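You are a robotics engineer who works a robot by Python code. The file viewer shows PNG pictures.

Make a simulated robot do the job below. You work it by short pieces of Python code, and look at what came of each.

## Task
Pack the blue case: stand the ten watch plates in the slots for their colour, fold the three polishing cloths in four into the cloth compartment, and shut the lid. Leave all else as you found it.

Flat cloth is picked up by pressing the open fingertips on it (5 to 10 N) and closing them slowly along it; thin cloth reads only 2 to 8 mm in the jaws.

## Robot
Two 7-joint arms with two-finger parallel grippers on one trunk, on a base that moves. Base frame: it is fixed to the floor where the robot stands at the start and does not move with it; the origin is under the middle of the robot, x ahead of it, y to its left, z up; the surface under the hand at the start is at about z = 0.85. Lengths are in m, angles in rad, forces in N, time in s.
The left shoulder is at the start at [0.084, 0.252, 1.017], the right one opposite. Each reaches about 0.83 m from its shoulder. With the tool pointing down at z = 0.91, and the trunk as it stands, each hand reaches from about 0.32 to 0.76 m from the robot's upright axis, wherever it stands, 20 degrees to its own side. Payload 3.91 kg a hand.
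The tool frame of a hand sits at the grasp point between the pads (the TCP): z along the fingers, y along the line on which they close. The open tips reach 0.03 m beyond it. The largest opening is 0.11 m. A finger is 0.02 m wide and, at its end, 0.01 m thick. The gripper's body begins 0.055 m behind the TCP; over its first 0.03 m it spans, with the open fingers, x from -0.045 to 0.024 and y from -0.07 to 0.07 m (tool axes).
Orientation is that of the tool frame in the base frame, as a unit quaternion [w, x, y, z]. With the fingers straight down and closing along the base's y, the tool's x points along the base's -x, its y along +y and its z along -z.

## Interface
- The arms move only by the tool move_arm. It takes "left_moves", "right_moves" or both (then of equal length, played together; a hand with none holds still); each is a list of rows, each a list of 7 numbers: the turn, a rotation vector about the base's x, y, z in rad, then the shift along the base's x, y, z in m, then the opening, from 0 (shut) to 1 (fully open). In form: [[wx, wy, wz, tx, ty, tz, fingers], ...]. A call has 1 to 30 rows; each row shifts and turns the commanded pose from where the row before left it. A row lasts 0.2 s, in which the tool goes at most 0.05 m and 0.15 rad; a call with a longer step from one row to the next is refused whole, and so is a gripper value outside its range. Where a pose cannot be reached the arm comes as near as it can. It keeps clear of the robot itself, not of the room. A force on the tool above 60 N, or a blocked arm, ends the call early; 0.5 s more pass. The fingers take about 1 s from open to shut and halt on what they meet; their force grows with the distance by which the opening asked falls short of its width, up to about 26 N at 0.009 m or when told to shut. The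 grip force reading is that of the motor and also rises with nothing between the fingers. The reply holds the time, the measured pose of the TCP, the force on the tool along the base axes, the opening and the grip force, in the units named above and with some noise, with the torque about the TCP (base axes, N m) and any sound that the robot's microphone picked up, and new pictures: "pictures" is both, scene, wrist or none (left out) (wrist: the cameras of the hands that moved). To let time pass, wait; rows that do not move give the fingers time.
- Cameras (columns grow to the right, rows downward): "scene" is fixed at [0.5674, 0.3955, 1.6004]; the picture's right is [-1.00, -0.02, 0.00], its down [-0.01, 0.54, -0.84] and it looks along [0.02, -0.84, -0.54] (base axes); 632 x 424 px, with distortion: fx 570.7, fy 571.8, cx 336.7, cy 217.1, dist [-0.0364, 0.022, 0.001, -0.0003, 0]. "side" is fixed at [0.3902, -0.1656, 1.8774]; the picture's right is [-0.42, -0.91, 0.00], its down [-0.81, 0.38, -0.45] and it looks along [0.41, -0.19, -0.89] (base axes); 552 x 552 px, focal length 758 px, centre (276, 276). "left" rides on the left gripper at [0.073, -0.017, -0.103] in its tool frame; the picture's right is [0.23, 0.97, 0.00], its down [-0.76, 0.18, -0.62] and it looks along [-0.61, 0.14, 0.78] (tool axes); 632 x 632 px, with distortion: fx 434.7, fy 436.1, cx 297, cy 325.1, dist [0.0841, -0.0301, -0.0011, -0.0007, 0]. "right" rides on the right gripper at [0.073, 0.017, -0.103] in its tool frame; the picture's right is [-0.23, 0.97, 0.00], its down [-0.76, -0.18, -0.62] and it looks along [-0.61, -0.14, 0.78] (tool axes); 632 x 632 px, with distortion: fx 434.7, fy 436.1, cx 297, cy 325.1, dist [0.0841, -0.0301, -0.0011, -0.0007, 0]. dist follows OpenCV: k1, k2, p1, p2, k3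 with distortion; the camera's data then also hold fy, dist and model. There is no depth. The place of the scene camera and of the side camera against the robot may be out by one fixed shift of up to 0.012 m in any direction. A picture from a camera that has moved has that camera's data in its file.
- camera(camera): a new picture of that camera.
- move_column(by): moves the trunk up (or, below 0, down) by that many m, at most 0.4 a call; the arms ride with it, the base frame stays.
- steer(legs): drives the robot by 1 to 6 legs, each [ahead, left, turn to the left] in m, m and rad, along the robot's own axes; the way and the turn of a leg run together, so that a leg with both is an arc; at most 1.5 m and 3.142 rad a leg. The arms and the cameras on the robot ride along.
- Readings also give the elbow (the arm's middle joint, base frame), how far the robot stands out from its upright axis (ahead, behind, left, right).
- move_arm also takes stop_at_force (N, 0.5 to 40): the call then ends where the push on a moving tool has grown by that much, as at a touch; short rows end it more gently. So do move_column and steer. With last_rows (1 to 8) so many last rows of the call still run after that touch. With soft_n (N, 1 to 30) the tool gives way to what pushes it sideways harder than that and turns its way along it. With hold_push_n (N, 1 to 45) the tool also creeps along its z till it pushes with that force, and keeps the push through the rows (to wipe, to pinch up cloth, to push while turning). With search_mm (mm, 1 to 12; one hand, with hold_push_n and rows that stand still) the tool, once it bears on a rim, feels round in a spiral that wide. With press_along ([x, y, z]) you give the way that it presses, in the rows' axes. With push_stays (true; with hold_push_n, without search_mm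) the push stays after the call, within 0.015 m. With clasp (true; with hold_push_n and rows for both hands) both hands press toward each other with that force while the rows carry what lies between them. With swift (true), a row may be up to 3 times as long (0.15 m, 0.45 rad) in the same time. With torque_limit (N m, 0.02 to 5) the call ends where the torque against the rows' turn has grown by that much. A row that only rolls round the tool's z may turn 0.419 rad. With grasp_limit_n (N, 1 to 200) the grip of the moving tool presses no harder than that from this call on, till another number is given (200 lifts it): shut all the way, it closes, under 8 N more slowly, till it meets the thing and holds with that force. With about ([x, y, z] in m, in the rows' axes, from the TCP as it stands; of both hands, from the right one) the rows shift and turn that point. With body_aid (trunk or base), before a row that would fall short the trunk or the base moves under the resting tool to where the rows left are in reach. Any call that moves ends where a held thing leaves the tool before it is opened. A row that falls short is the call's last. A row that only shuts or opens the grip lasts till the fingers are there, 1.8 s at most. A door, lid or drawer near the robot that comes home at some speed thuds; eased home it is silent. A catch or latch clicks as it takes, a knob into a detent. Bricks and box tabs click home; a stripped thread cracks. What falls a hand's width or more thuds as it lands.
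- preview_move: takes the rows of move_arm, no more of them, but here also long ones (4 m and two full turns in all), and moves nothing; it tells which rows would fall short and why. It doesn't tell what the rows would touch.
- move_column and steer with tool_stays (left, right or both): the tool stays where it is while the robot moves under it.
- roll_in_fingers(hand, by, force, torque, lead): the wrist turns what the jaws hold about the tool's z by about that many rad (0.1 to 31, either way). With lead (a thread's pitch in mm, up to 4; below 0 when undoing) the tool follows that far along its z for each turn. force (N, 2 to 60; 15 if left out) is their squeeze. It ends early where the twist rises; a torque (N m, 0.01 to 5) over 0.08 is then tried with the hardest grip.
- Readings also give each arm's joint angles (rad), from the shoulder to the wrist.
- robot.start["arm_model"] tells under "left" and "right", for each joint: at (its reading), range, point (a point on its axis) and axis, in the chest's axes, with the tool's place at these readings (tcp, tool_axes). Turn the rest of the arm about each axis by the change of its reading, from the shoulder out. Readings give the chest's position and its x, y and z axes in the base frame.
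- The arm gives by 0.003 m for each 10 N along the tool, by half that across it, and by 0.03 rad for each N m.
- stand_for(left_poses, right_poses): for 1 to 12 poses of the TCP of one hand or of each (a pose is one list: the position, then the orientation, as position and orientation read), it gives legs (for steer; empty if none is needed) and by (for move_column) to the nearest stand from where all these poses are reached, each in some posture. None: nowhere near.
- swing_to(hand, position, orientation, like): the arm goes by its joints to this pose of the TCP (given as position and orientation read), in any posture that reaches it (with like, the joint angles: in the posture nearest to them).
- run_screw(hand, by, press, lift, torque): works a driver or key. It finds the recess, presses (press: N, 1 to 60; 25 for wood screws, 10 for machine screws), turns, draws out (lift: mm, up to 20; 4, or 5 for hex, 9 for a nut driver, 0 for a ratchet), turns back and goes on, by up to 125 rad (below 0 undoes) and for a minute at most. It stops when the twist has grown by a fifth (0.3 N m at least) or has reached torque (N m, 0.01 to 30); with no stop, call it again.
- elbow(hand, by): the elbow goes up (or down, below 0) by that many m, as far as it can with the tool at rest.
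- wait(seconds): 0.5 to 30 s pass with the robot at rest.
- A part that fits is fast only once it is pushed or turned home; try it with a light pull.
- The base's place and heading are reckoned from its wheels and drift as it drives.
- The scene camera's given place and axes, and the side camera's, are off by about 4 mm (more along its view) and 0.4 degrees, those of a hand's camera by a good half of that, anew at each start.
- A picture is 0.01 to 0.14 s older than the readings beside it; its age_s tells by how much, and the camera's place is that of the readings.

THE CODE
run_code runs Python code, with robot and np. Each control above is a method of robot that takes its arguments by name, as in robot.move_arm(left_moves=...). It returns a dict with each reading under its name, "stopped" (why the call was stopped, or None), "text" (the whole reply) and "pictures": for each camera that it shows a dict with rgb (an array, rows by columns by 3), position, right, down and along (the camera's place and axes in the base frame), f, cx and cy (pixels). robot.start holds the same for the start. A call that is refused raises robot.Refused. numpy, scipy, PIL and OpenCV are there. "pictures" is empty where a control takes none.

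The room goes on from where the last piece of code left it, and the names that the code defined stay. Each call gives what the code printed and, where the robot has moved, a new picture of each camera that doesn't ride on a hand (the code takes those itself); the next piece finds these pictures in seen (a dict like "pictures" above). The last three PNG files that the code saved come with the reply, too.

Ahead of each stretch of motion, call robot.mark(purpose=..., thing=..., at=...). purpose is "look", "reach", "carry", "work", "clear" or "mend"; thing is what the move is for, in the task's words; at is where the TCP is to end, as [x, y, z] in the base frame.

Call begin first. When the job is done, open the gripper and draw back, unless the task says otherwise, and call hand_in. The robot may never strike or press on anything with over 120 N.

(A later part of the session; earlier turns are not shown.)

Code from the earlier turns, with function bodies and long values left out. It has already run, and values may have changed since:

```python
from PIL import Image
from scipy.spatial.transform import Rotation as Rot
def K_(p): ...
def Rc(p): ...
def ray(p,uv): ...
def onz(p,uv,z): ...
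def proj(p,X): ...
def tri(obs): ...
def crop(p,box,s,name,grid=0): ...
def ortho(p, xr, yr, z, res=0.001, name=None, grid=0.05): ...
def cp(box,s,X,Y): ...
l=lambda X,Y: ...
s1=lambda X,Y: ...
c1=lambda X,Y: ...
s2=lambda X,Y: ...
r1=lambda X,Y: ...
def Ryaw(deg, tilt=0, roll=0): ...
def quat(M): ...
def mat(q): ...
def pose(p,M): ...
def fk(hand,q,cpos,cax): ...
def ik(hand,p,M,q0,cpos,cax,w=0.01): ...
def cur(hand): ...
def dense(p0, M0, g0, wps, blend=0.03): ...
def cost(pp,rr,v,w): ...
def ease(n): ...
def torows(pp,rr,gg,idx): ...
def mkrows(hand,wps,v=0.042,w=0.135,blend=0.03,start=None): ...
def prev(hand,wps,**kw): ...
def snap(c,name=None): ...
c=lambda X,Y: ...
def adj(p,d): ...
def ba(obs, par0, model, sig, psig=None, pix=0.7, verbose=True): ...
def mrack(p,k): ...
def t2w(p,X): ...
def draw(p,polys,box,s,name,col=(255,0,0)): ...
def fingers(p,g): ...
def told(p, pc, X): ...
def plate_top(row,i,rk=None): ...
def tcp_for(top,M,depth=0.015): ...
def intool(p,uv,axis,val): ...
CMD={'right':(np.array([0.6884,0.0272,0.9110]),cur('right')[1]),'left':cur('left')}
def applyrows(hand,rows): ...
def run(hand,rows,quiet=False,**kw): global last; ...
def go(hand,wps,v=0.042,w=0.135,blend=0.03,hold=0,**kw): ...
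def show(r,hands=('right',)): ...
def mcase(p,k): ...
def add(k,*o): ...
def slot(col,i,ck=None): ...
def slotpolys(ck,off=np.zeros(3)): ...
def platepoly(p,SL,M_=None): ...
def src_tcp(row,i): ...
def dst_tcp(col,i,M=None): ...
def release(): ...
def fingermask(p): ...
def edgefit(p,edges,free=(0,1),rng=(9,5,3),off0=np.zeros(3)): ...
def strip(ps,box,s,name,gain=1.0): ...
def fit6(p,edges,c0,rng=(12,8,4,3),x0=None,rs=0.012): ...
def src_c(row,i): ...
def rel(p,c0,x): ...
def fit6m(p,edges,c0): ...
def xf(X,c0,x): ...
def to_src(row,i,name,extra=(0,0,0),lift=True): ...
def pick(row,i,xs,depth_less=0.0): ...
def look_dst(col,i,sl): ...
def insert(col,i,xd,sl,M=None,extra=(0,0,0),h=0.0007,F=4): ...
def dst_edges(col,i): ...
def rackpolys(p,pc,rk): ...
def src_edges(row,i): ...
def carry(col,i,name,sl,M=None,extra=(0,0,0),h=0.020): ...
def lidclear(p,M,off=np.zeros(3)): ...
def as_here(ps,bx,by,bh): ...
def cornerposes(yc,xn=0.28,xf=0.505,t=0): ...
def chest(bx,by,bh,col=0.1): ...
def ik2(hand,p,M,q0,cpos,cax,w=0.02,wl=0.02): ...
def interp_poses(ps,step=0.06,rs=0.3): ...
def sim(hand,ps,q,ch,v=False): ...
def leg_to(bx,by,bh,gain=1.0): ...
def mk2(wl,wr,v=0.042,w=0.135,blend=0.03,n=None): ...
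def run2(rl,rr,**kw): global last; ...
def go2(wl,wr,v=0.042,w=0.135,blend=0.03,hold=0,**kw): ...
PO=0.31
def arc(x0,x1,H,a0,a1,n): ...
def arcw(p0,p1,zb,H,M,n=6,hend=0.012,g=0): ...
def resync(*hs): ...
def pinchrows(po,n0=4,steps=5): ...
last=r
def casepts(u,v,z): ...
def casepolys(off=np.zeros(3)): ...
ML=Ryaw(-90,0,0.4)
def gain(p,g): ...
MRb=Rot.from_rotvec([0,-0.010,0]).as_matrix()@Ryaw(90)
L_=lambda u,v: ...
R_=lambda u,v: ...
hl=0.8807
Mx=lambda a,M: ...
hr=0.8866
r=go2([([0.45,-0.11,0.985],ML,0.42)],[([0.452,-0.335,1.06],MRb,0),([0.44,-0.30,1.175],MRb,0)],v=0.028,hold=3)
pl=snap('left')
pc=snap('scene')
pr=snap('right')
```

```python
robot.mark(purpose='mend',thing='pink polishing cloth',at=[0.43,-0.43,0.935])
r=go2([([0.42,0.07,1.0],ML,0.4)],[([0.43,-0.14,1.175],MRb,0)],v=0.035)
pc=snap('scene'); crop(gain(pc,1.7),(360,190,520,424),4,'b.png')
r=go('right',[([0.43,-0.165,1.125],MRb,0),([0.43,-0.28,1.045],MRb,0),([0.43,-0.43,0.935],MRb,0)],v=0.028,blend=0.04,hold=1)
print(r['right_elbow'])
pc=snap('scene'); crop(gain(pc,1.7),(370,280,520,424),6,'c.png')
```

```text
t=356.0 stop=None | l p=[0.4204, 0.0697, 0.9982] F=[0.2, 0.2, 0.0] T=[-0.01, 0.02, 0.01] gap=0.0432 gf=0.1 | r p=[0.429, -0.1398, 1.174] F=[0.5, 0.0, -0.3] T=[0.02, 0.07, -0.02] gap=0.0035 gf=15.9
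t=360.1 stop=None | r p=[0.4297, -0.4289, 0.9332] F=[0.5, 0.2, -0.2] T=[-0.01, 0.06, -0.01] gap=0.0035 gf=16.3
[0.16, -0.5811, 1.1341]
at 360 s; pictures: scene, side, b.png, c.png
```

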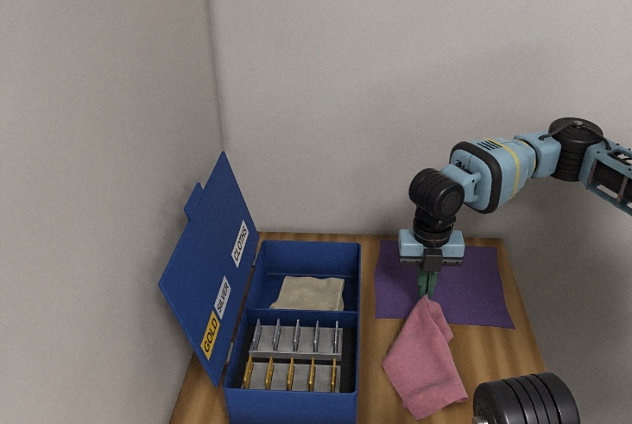

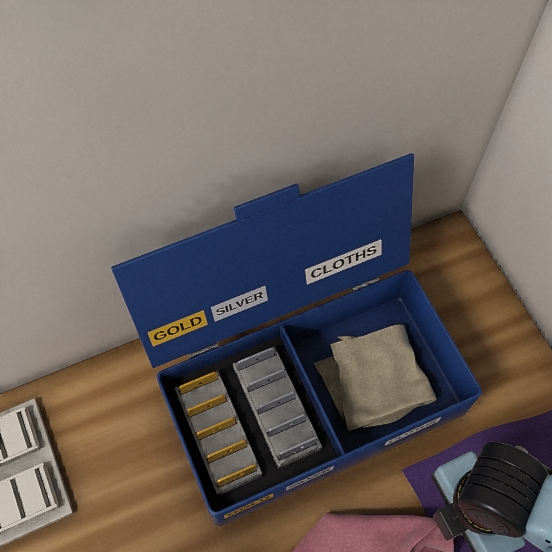

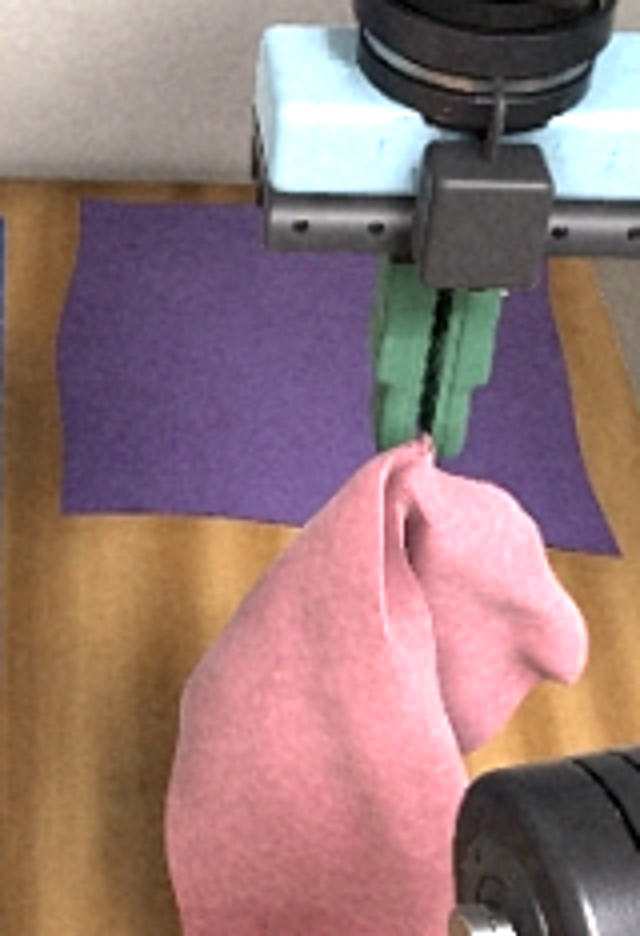

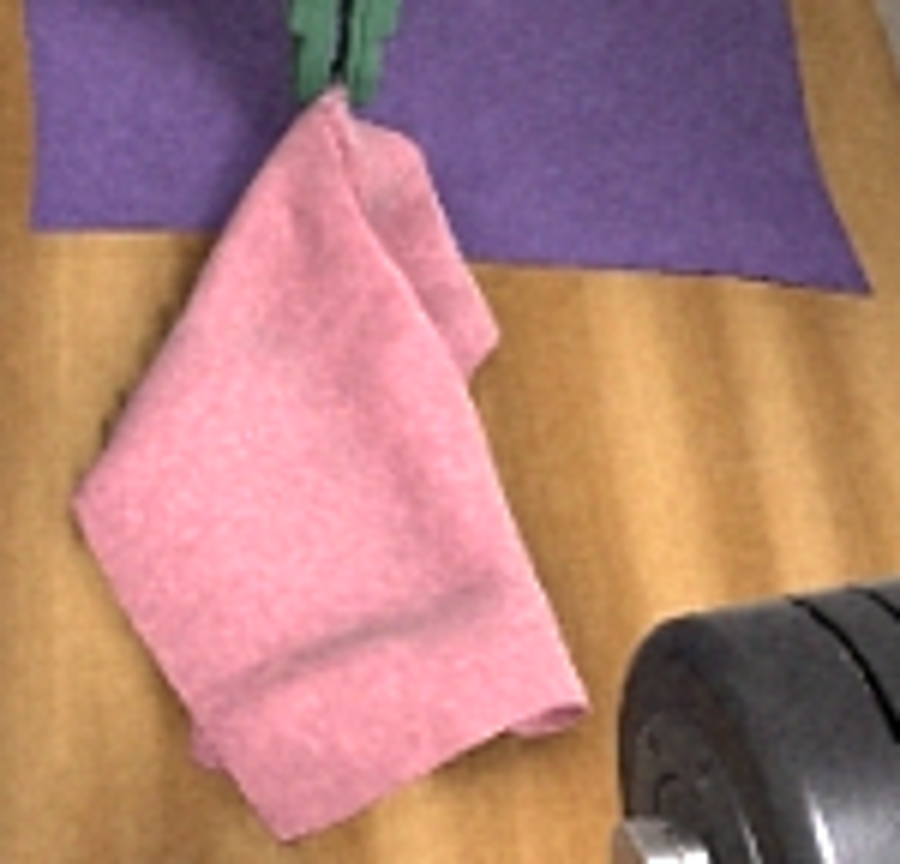

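```python
print(onz(pc,[(370+590/6,280+710/6),(370+285/6,280+840/6),(370+470/6,280+390/6),(370+75/6,280+505/6)],0.857))
ML2=Rot.from_rotvec([0,0.007,0]).as_matrix()@Ryaw(-76)
robot.mark(purpose='reach',thing='pink polishing cloth, other end of first crease',at=[0.39,-0.225,0.885])
r=go('left',[([0.40,-0.12,0.985],Ryaw(-82),0.35),([0.392,-0.222,0.935],ML2,0.3)],v=0.035,hold=1)
pl=snap('left')
Image.fromarray(gain(pl,1.3)['rgb']).save('a.png')
ortho(gain(pl,1.4),(0.33,0.52),(-0.32,-0.14),0.853,res=0.00025,grid=0.02,name='b.png');
```

```text
[[ 0.369  -0.2226  0.857 ]
 [ 0.4551 -0.1791  0.857 ]
 [ 0.385  -0.3405  0.857 ]
 [ 0.5047 -0.2928  0.857 ]]
t=362.7 stop=None | l p=[0.3922, -0.2218, 0.9322] F=[0.2, 0.3, -0.1] T=[-0.03, 0.03, 0.01] gap=0.0323 gf=0.0
at 363 s; pictures: scene, side, a.png, b.png
```

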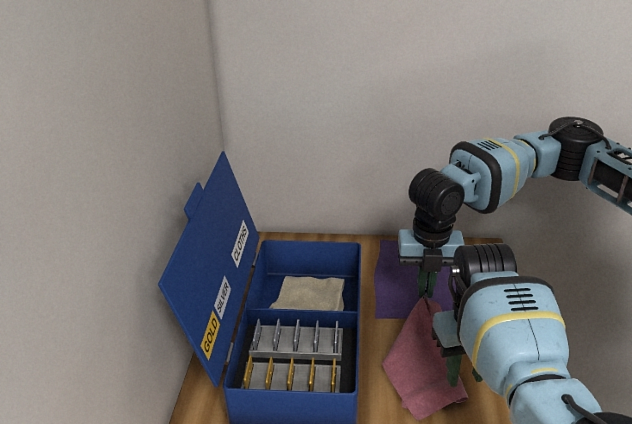

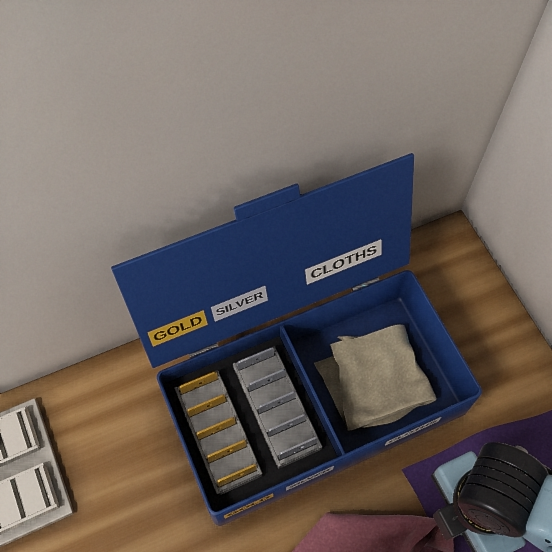

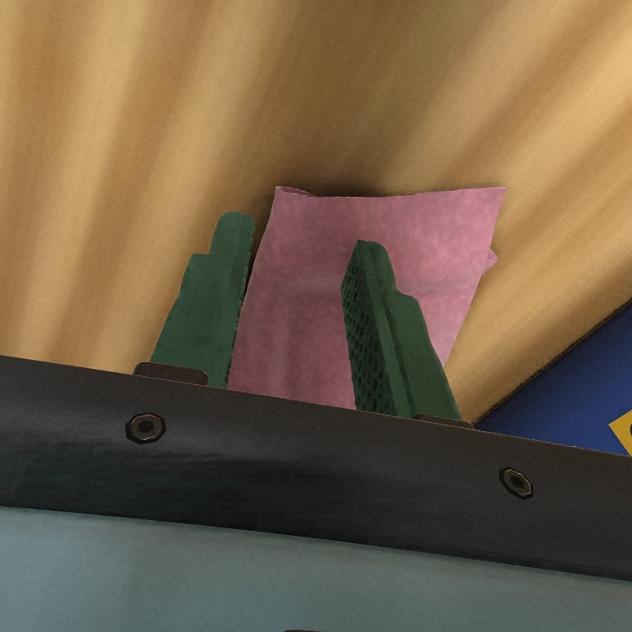

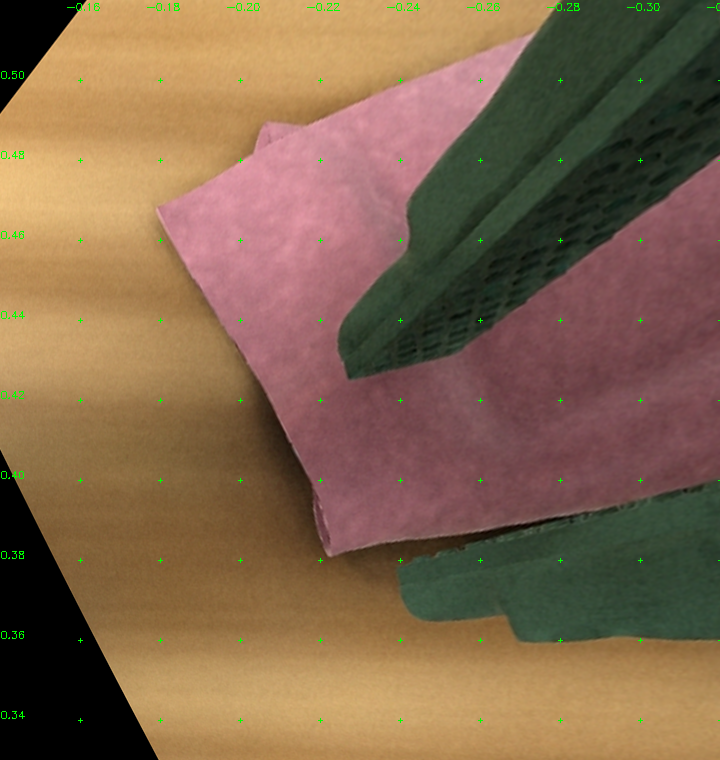

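```python
robot.mark(purpose='mend',thing='pink polishing cloth',at=[0.410,-0.236,0.883])
r=go('left',[([0.408,-0.235,0.905],ML2,PO),([0.409,-0.236,0.889],ML2,PO)],v=0.02)
r=run('left',[[0,0,0,0,0,0,PO]]*5,hold_push_n=7)
pl=snap('left')
crop(gain(pl,1.4),(170,120,520,400),3,'a.png')
```

```text
resync [ 0.0168 -0.0144 -0.0434]
t=363.0 stop=None | l p=[0.3922, -0.2216, 0.9324] F=[0.1, 0.4, 0.1] T=[-0.04, 0.01, 0.01] gap=0.0323 gf=0.1 left hand out of reach, approached as far as the arm can: row 1 (row 1: the arm would meet the robot's body; short by 0.009 m and 0.0 rad)
resync [-0.0001  0.0003  0.0133]
t=364.3 stop=None | l p=[0.3923, -0.2219, 0.9191] F=[-0.2, 0.3, 0.1] T=[-0.04, -0.03, 0.01] gap=0.0323 gf=0.0
at 364 s; pictures: scene, side, a.png
```

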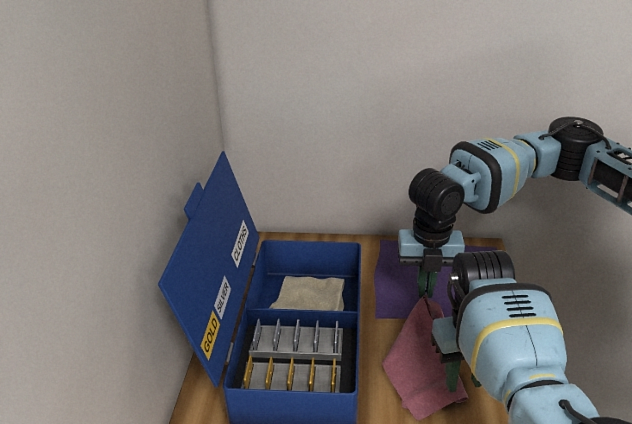

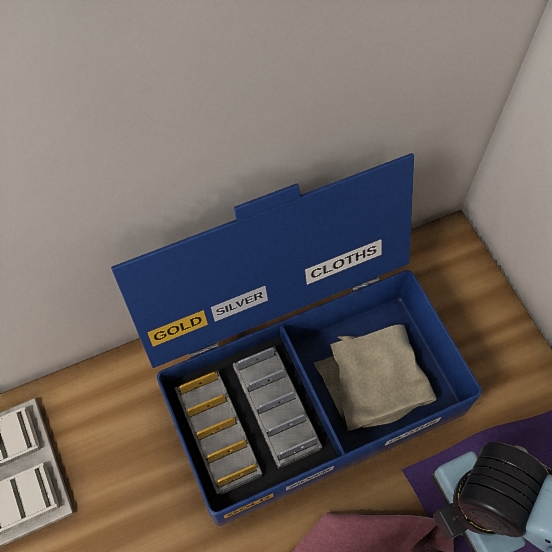

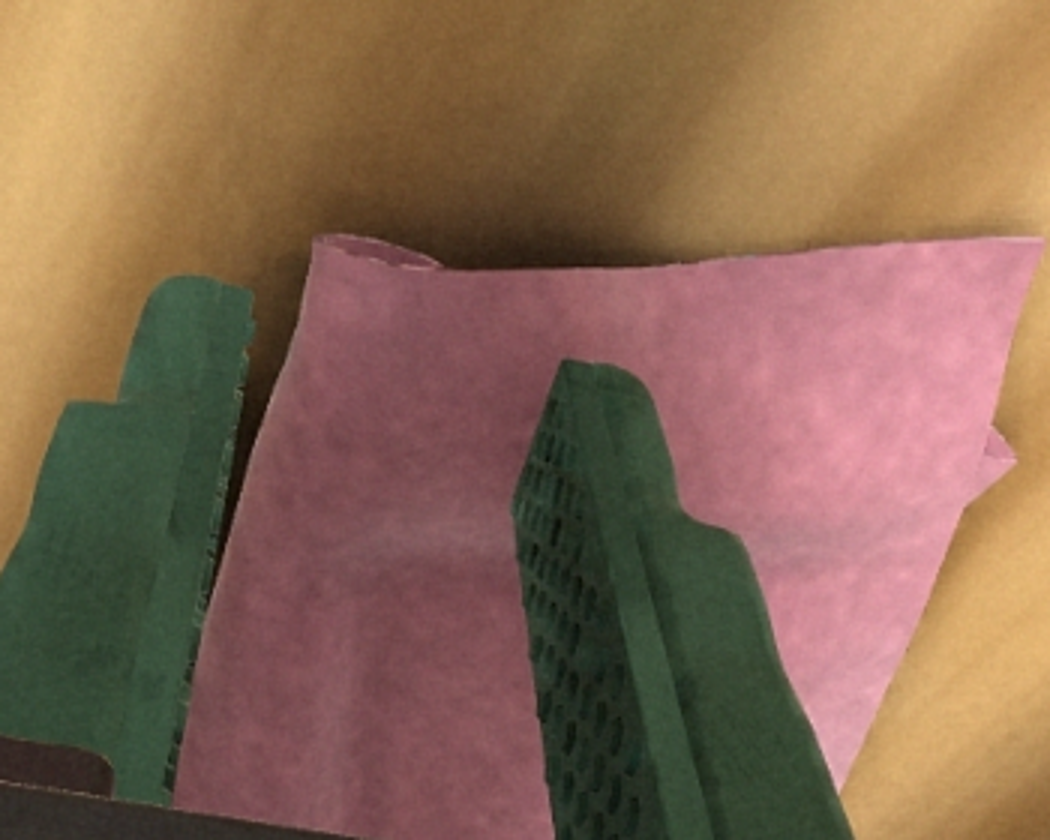

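```python
for tl in (-6,-9,-12,-15):
    Mt=Rot.from_rotvec([0,0.007,0]).as_matrix()@Ryaw(-76,tl)
    tip=np.array([0.409,-0.236,0.853]); p=tip-0.03*Mt[:,2]
    print(tl,np.round(p,4),end=' ');prev('left',[(p+[0,0,0.02],Mt,PO),(p,Mt,PO)])
print(last['left_elbow'],last['left_joint angles'])
```

```text
-6 [ 0.4085 -0.233   0.8828] 3 every row is in reach
-9 [ 0.4081 -0.2314  0.8826] 3 every row is in reach
-12 [ 0.4077 -0.2299  0.8824] 4 every row is in reach
-15 [ 0.4073 -0.2285  0.882 ] 4 every row is in reach
[0.3292, 0.08, 1.103] [2.04, -0.257, -1.536, 1.143, 1.532, -1.599, 0.131]
at 364 s; pictures: scene, side
```

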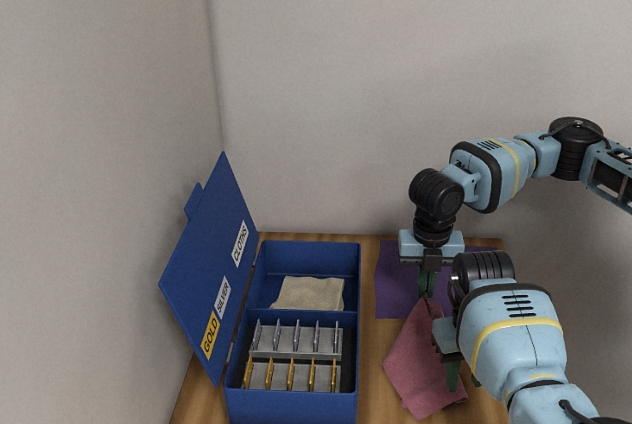

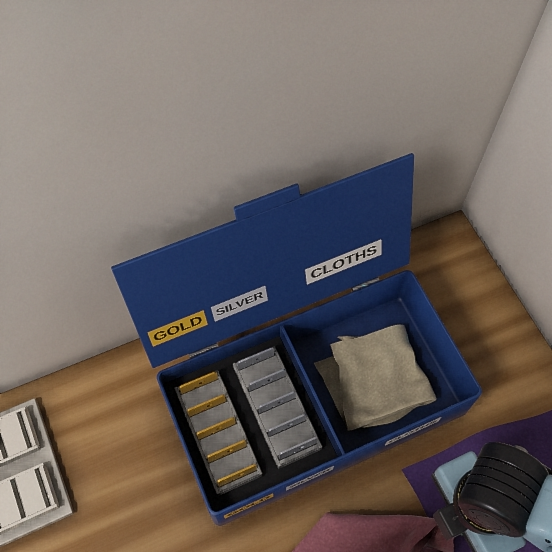

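```python
Mt=Rot.from_rotvec([0,0.007,0]).as_matrix()@Ryaw(-76,-7)
resync('left')
r=go('left',[([0.408,-0.232,0.905],Mt,PO),([0.4085,-0.2325,0.891],Mt,PO)],v=0.02)
if np.linalg.norm(cur('left')[0]-[0.4085,-0.2325,0.891])<0.005:
    r=run('left',[[0,0,0,0,0,0,PO]]*5,hold_push_n=7)
pl=snap('left')
crop(gain(pl,1.4),(170,120,520,400),3,'a.png')
```

```text
t=365.3 stop=None | l p=[0.4084, -0.2326, 0.891] F=[0.0, 0.5, 1.1] T=[-0.05, 0.03, 0.01] gap=0.0323 gf=0.5
resync [0.0002 0.0005 0.0081]
t=366.9 stop=None | l p=[0.4083, -0.233, 0.8829] F=[0.1, 0.2, 1.5] T=[-0.02, -0.01, 0.02] gap=0.0323 gf=0.1
at 367 s; pictures: scene, side, a.png
```

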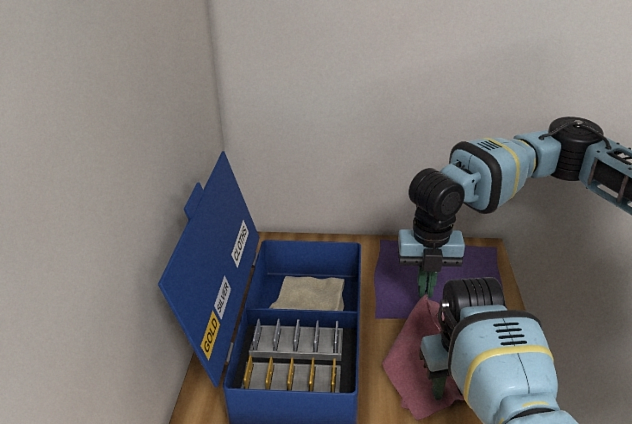

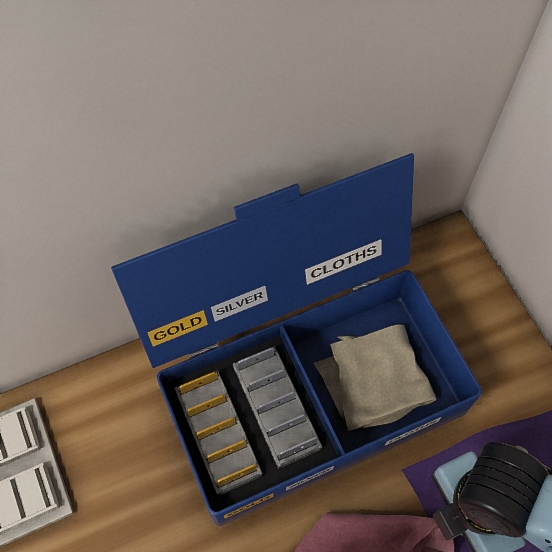

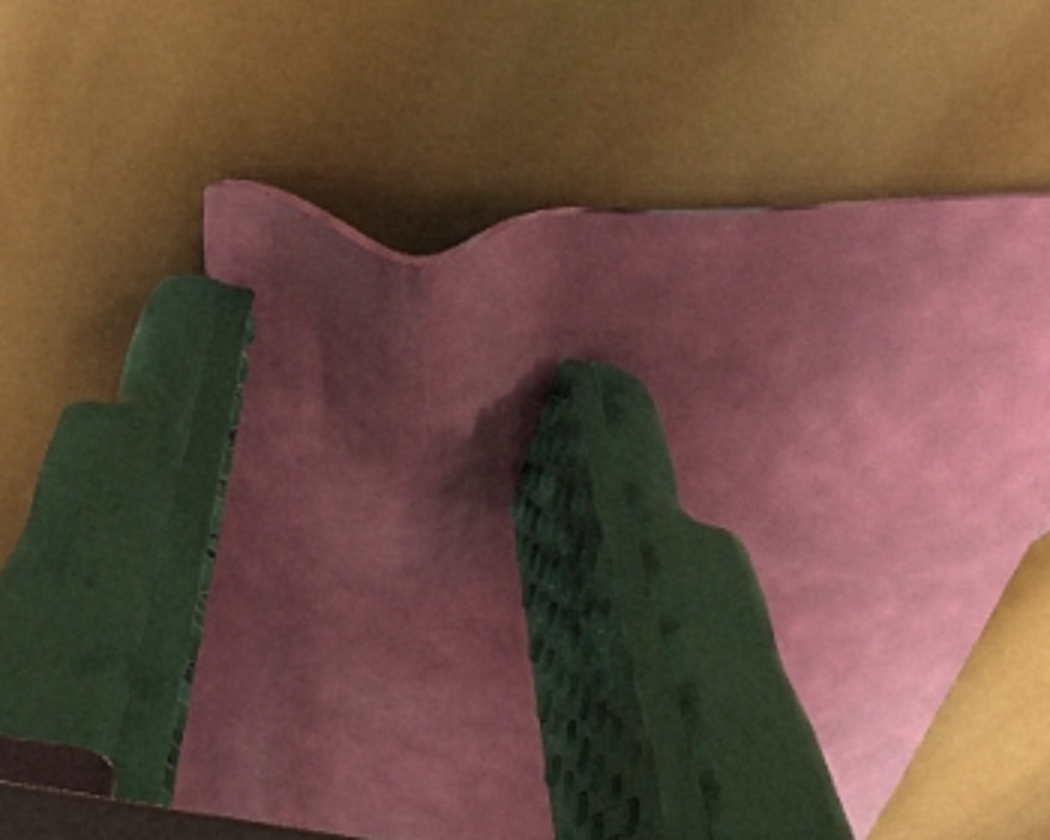

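```python
r=run('left',[[0,0,0,0,0,0,PO]]*3,hold_push_n=6)
r=run('left',[[0,0,0,0,0,0,g] for g in (0.2,0.1,0.0)],hold_push_n=6)
CMD['left']=(cur('left')[0]-[0,0,0.002],CMD['left'][1])
r=run('left',[[0,0,0,0,0,0.002,0]]*2)
r=go2([([0.405,-0.215,0.93],Ryaw(-80,-5),0)],[([0.425,-0.415,0.95],MRb,0)],v=0.018)
pl=snap('left')
crop(gain(pl,1.4),(170,60,520,400),3,'a.png')
```

```text
resync [0.     0.0007 0.0007]
t=367.8 stop=None | l p=[0.4083, -0.2337, 0.8822] F=[0.1, 1.1, 7.4] T=[0.05, -0.01, 0.02] gap=0.0323 gf=0.2
resync [-0.0004  0.     -0.0002]
t=369.9 stop=None | l p=[0.4087, -0.2337, 0.8824] F=[0.8, 0.5, 4.3] T=[-0.02, 0.01, 0.01] gap=0.0042 gf=26.2
t=370.6 stop=None | l p=[0.4085, -0.2339, 0.884] F=[0.3, 0.3, 0.4] T=[-0.06, 0.02, 0.02] gap=0.0042 gf=26.2
t=371.9 stop=None | l p=[0.4049, -0.2148, 0.93] F=[0.5, 0.5, 0.1] T=[-0.07, 0.07, 0.02] gap=0.0042 gf=26.3 | r p=[0.4242, -0.4148, 0.9488] F=[0.3, -0.1, -0.3] T=[0.02, 0.04, -0.02] gap=0.0035 gf=16.1
at 372 s; pictures: scene, side, a.png
```

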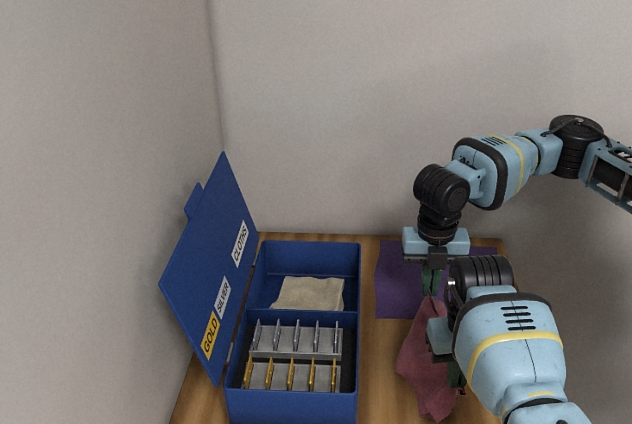

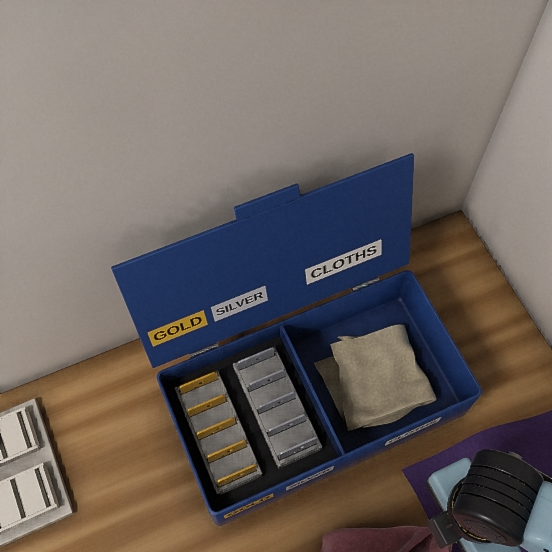

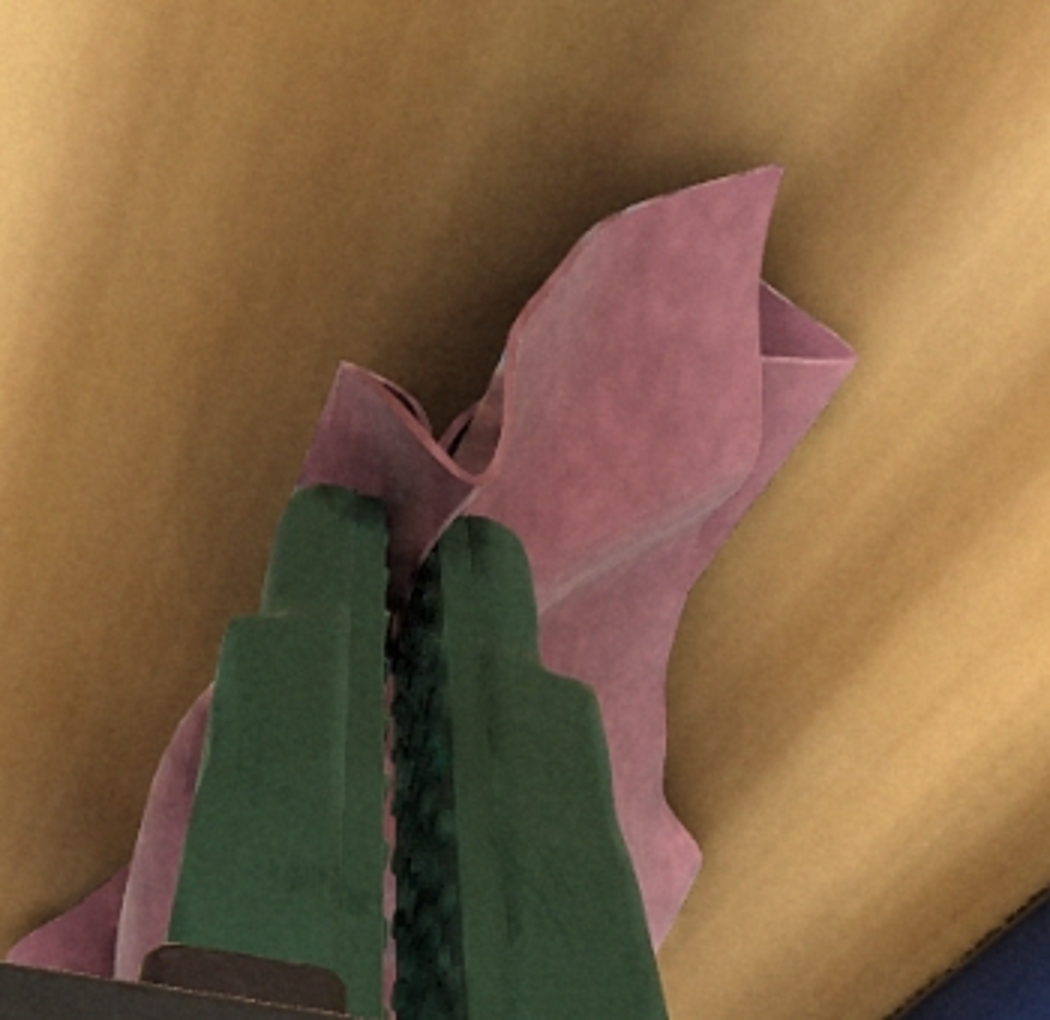

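```python
robot.mark(purpose='mend',thing='pink polishing cloth',at=[0.45,-0.365,1.04])
r=go2([([0.425,-0.175,0.985],Ryaw(-86,-2),0),([0.452,-0.145,1.035],ML,0)],[([0.435,-0.387,0.995],MRb,0),([0.450,-0.364,1.04],MRb,0)],v=0.022,hold=3)
pl=snap('left');pr=snap('right');pc=snap('scene')
crop(gain(pl,1.5),(190,20,450,320),3,'a.png');crop(gain(pr,1.8),(170,20,430,320),3,'b.png')
Image.fromarray(np.hstack([np.array(Image.open('a.png')),np.array(Image.open('b.png'))])).save('a.png')
crop(gain(pc,1.7),(360,240,520,424),5,'b.png')
```

```text
t=374.2 stop=None | l p=[0.4522, -0.1454, 1.0345] F=[0.3, -0.4, -0.3] T=[-0.07, 0.04, 0.05] gap=0.0038 gf=25.7 | r p=[0.4493, -0.3628, 1.039] F=[0.3, 0.4, -0.3] T=[0.06, 0.03, -0.02] gap=0.0035 gf=16.3
at 375 s; pictures: scene, side, a.png, b.png
```

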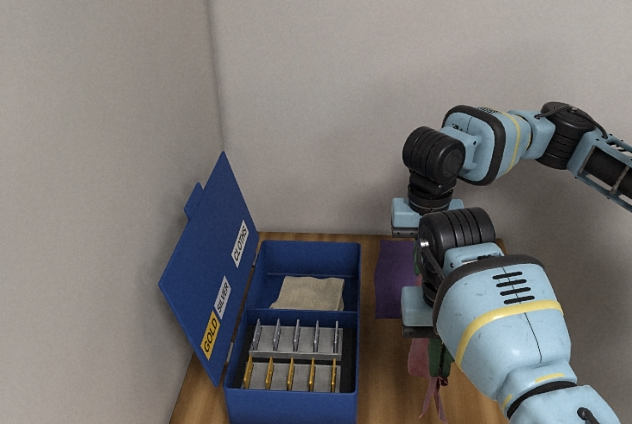

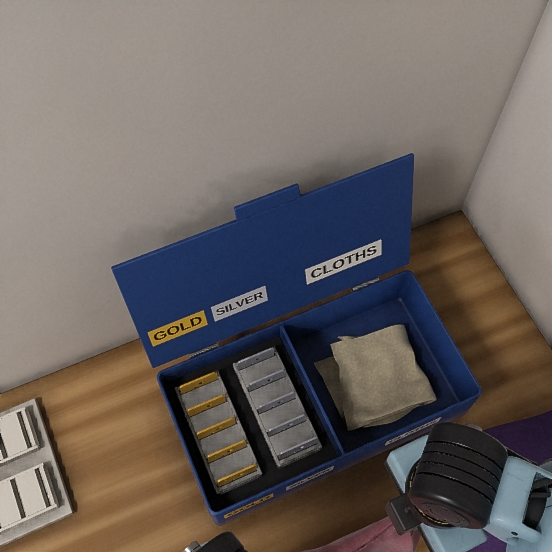

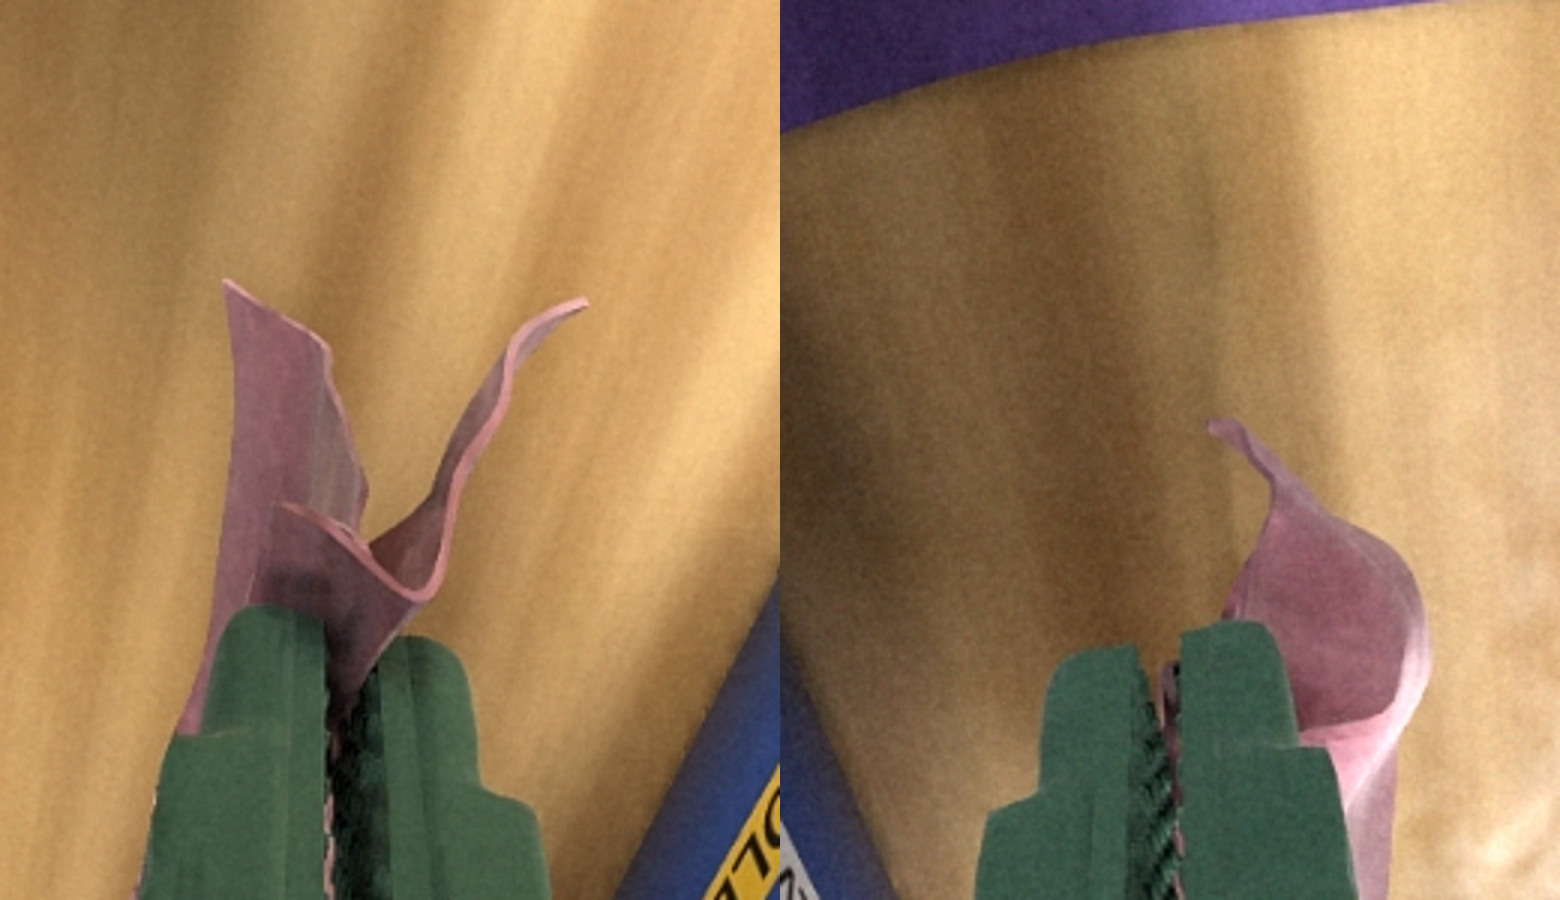

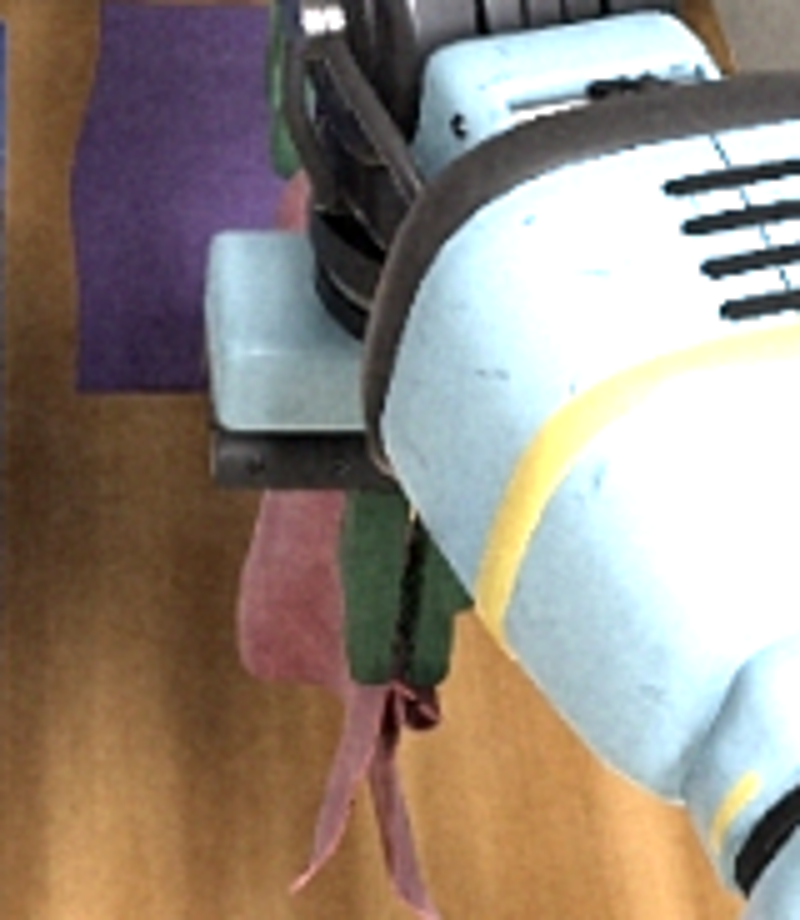

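```python
robot.mark(purpose='mend',thing='pink polishing cloth',at=[0.47,-0.36,0.902])
pth=[(0.345,0.14),(0.352,0.11),(0.40,0.083),(0.474,0.014)]
r=go2([([x,-0.141,hl+h],ML,0) for x,h in pth],[([x,-0.359,hr+h],MRb,0) for x,h in pth],v=0.02,blend=0.015)
r=run2([[0,0,0,0,0,0,0.25]],[[0,0,0,0,0,0,0.25]])
r=go2([([0.476,-0.141,0.925],ML,0.25),([0.395,-0.141,0.955],ML,PO)],[([0.476,-0.359,0.931],MRb,0.25),([0.395,-0.355,0.961],MRb,PO)],v=0.028,blend=0.015,hold=1)
pl=snap('left');pr=snap('right')
Image.fromarray(np.hstack([gain(pl,1.3)['rgb'][:400],gain(pr,1.5)['rgb'][:400]])).save('a.png')
a=ortho(gain(pl,1.4),(0.31,0.52),(-0.28,-0.08),0.855,res=0.0003,grid=0.02)
b=ortho(gain(pr,1.6),(0.31,0.52),(-0.41,-0.21),0.861,res=0.0003,grid=0.02)
Image.fromarray(np.hstack([a,b])).save('b.png')
```

```text
t=378.3 stop=None | l p=[0.4739, -0.1416, 0.8944] F=[-0.1, -0.4, 0.2] T=[-0.07, 0.0, 0.05] gap=0.0038 gf=25.6 | r p=[0.4729, -0.3584, 0.9003] F=[-0.4, 0.3, 3.3] T=[0.05, 0.09, -0.01] gap=0.0035 gf=16.2
t=378.8 stop=None | l p=[0.4741, -0.1415, 0.8942] F=[0.0, 0.3, 0.2] T=[-0.04, 0.0, 0.01] gap=0.0269 gf=0.1 | r p=[0.4733, -0.3584, 0.8989] F=[0.6, 0.1, -0.1] T=[-0.01, 0.08, 0.01] gap=0.0275 gf=0.1
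t=380.6 stop=None | l p=[0.3944, -0.1413, 0.9546] F=[0.3, 0.3, 0.1] T=[-0.03, 0.04, 0.01] gap=0.0346 gf=0.0 | r p=[0.3942, -0.3546, 0.9601] F=[0.6, 0.1, -0.3] T=[0.0, 0.07, 0.01] gap=0.0336 gf=0.0
at 381 s; pictures: scene, side, a.png, b.png
```

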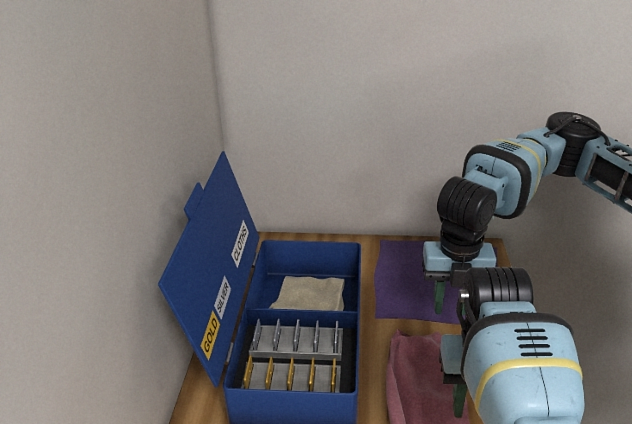

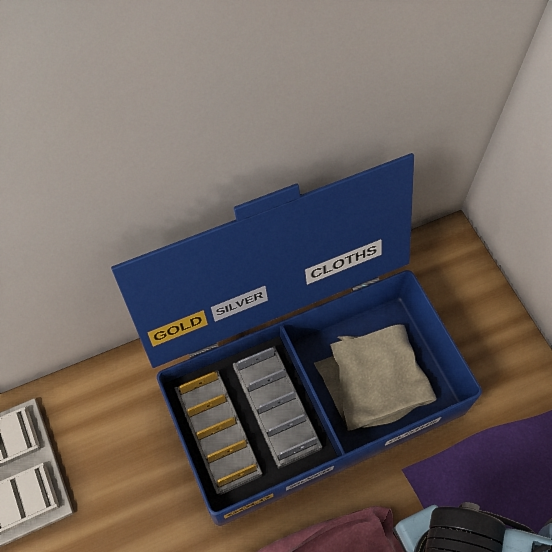

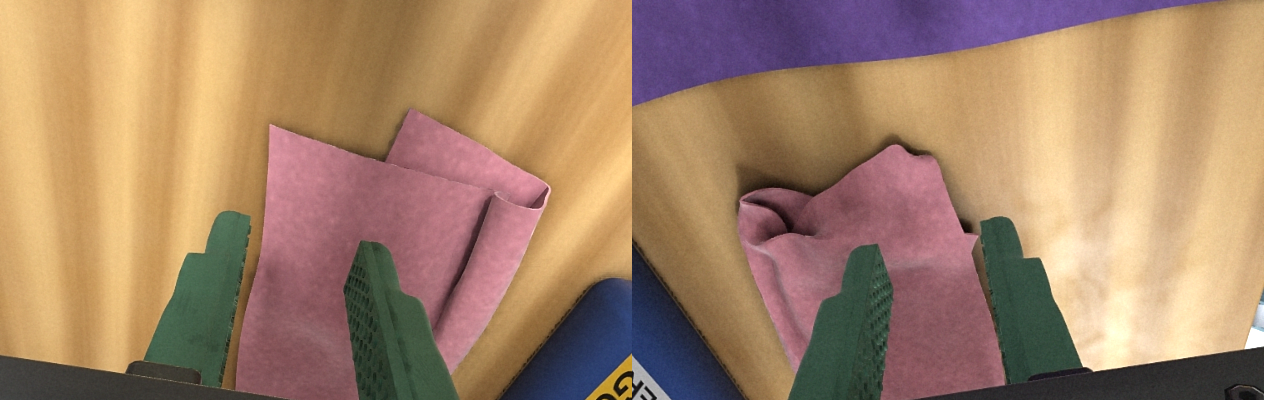

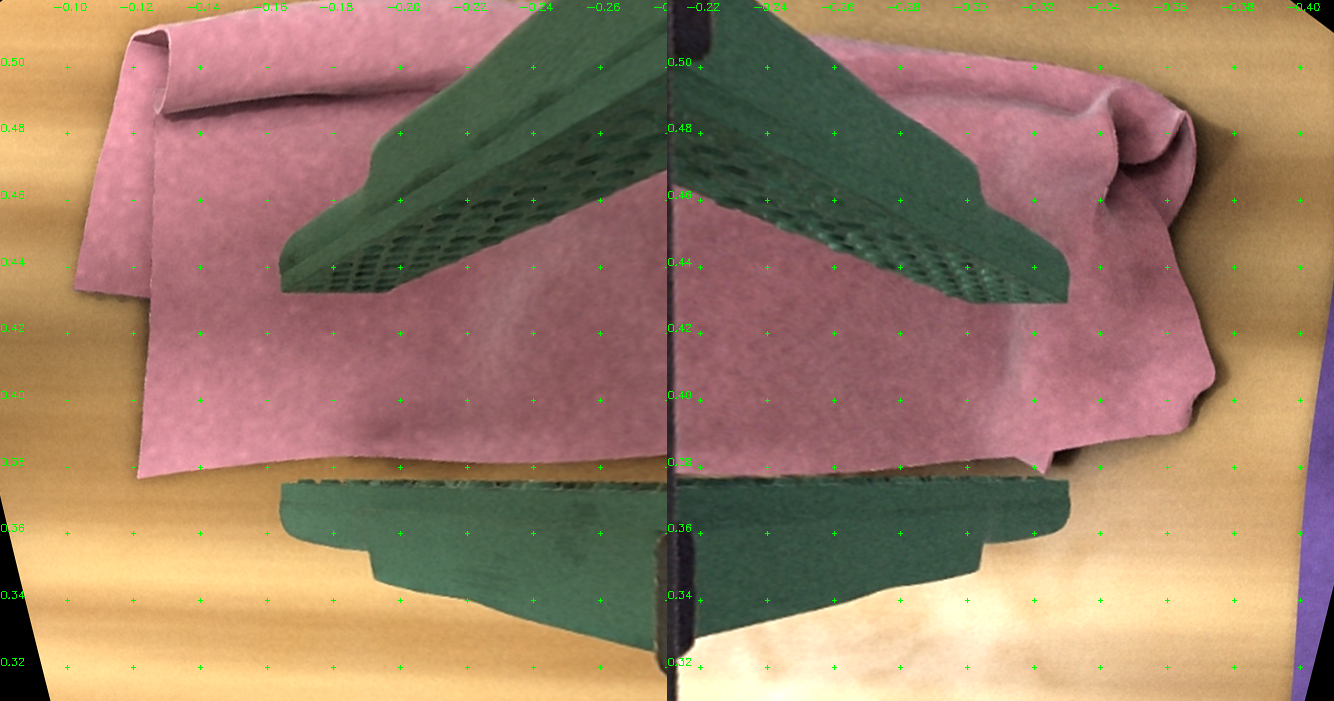

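```python
crop(gain(pr,1.8),(90,120,370,300),5,'a.png',grid=20)
```

```text
at 381 s; pictures: a.png
```

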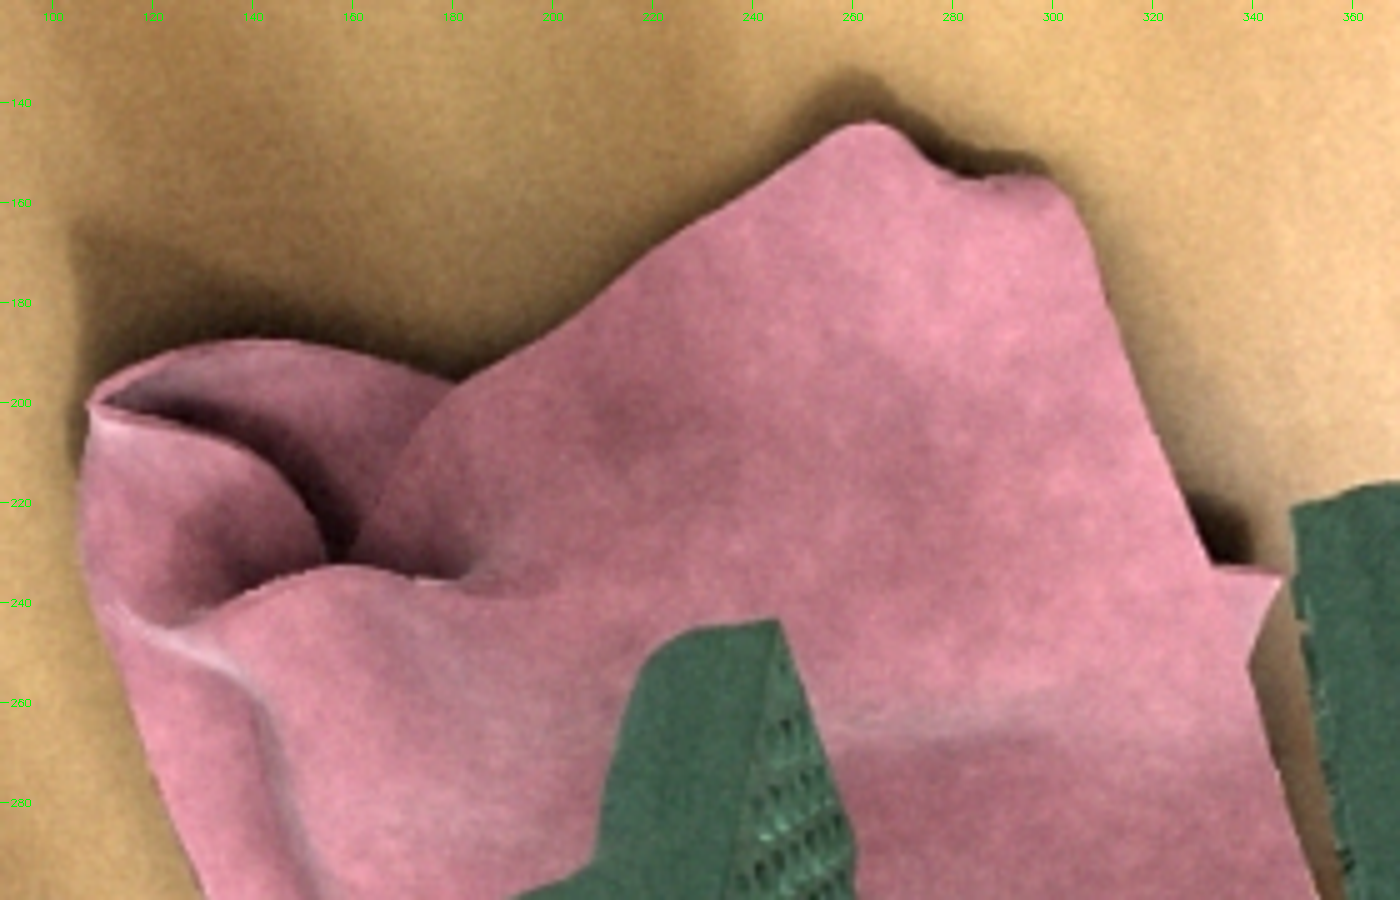

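```python
robot.mark(purpose='mend',thing='pink polishing cloth, near corners',at=[0.412,-0.345,0.889])
r=go2([([0.4025,-0.143,0.91],ML,PO),([0.4025,-0.143,0.886],ML,PO)],[([0.412,-0.345,0.917],MRb,PO),([0.412,-0.345,0.895],MRb,PO)],v=0.025)
r=run2([[0,0,0,0,0,0,PO]]*6,[[0,0,0,0,0,0,PO]]*6,hold_push_n=7)
pl=snap('left');pr=snap('right')
Image.fromarray(np.hstack([gain(pl,1.3)['rgb'][:400],gain(pr,1.5)['rgb'][:400]])).save('a.png')
```

```text
t=381.9 stop=None | l p=[0.4021, -0.1433, 0.8856] F=[0.1, 0.3, -0.1] T=[-0.04, 0.02, 0.01] gap=0.0346 gf=0.1 | r p=[0.4109, -0.3445, 0.8934] F=[0.3, 0.1, -0.2] T=[0.0, 0.05, 0.01] gap=0.0336 gf=0.1
t=383.7 stop=None | l p=[0.4018, -0.1435, 0.881] F=[0.9, 0.9, 6.2] T=[-0.02, -0.19, 0.03] gap=0.0320 gf=0.4 | r p=[0.4109, -0.3444, 0.8875] F=[-0.6, 0.1, 7.2] T=[0.03, -0.02, 0.02] gap=0.0333 gf=0.1
at 384 s; pictures: scene, side, a.png
```

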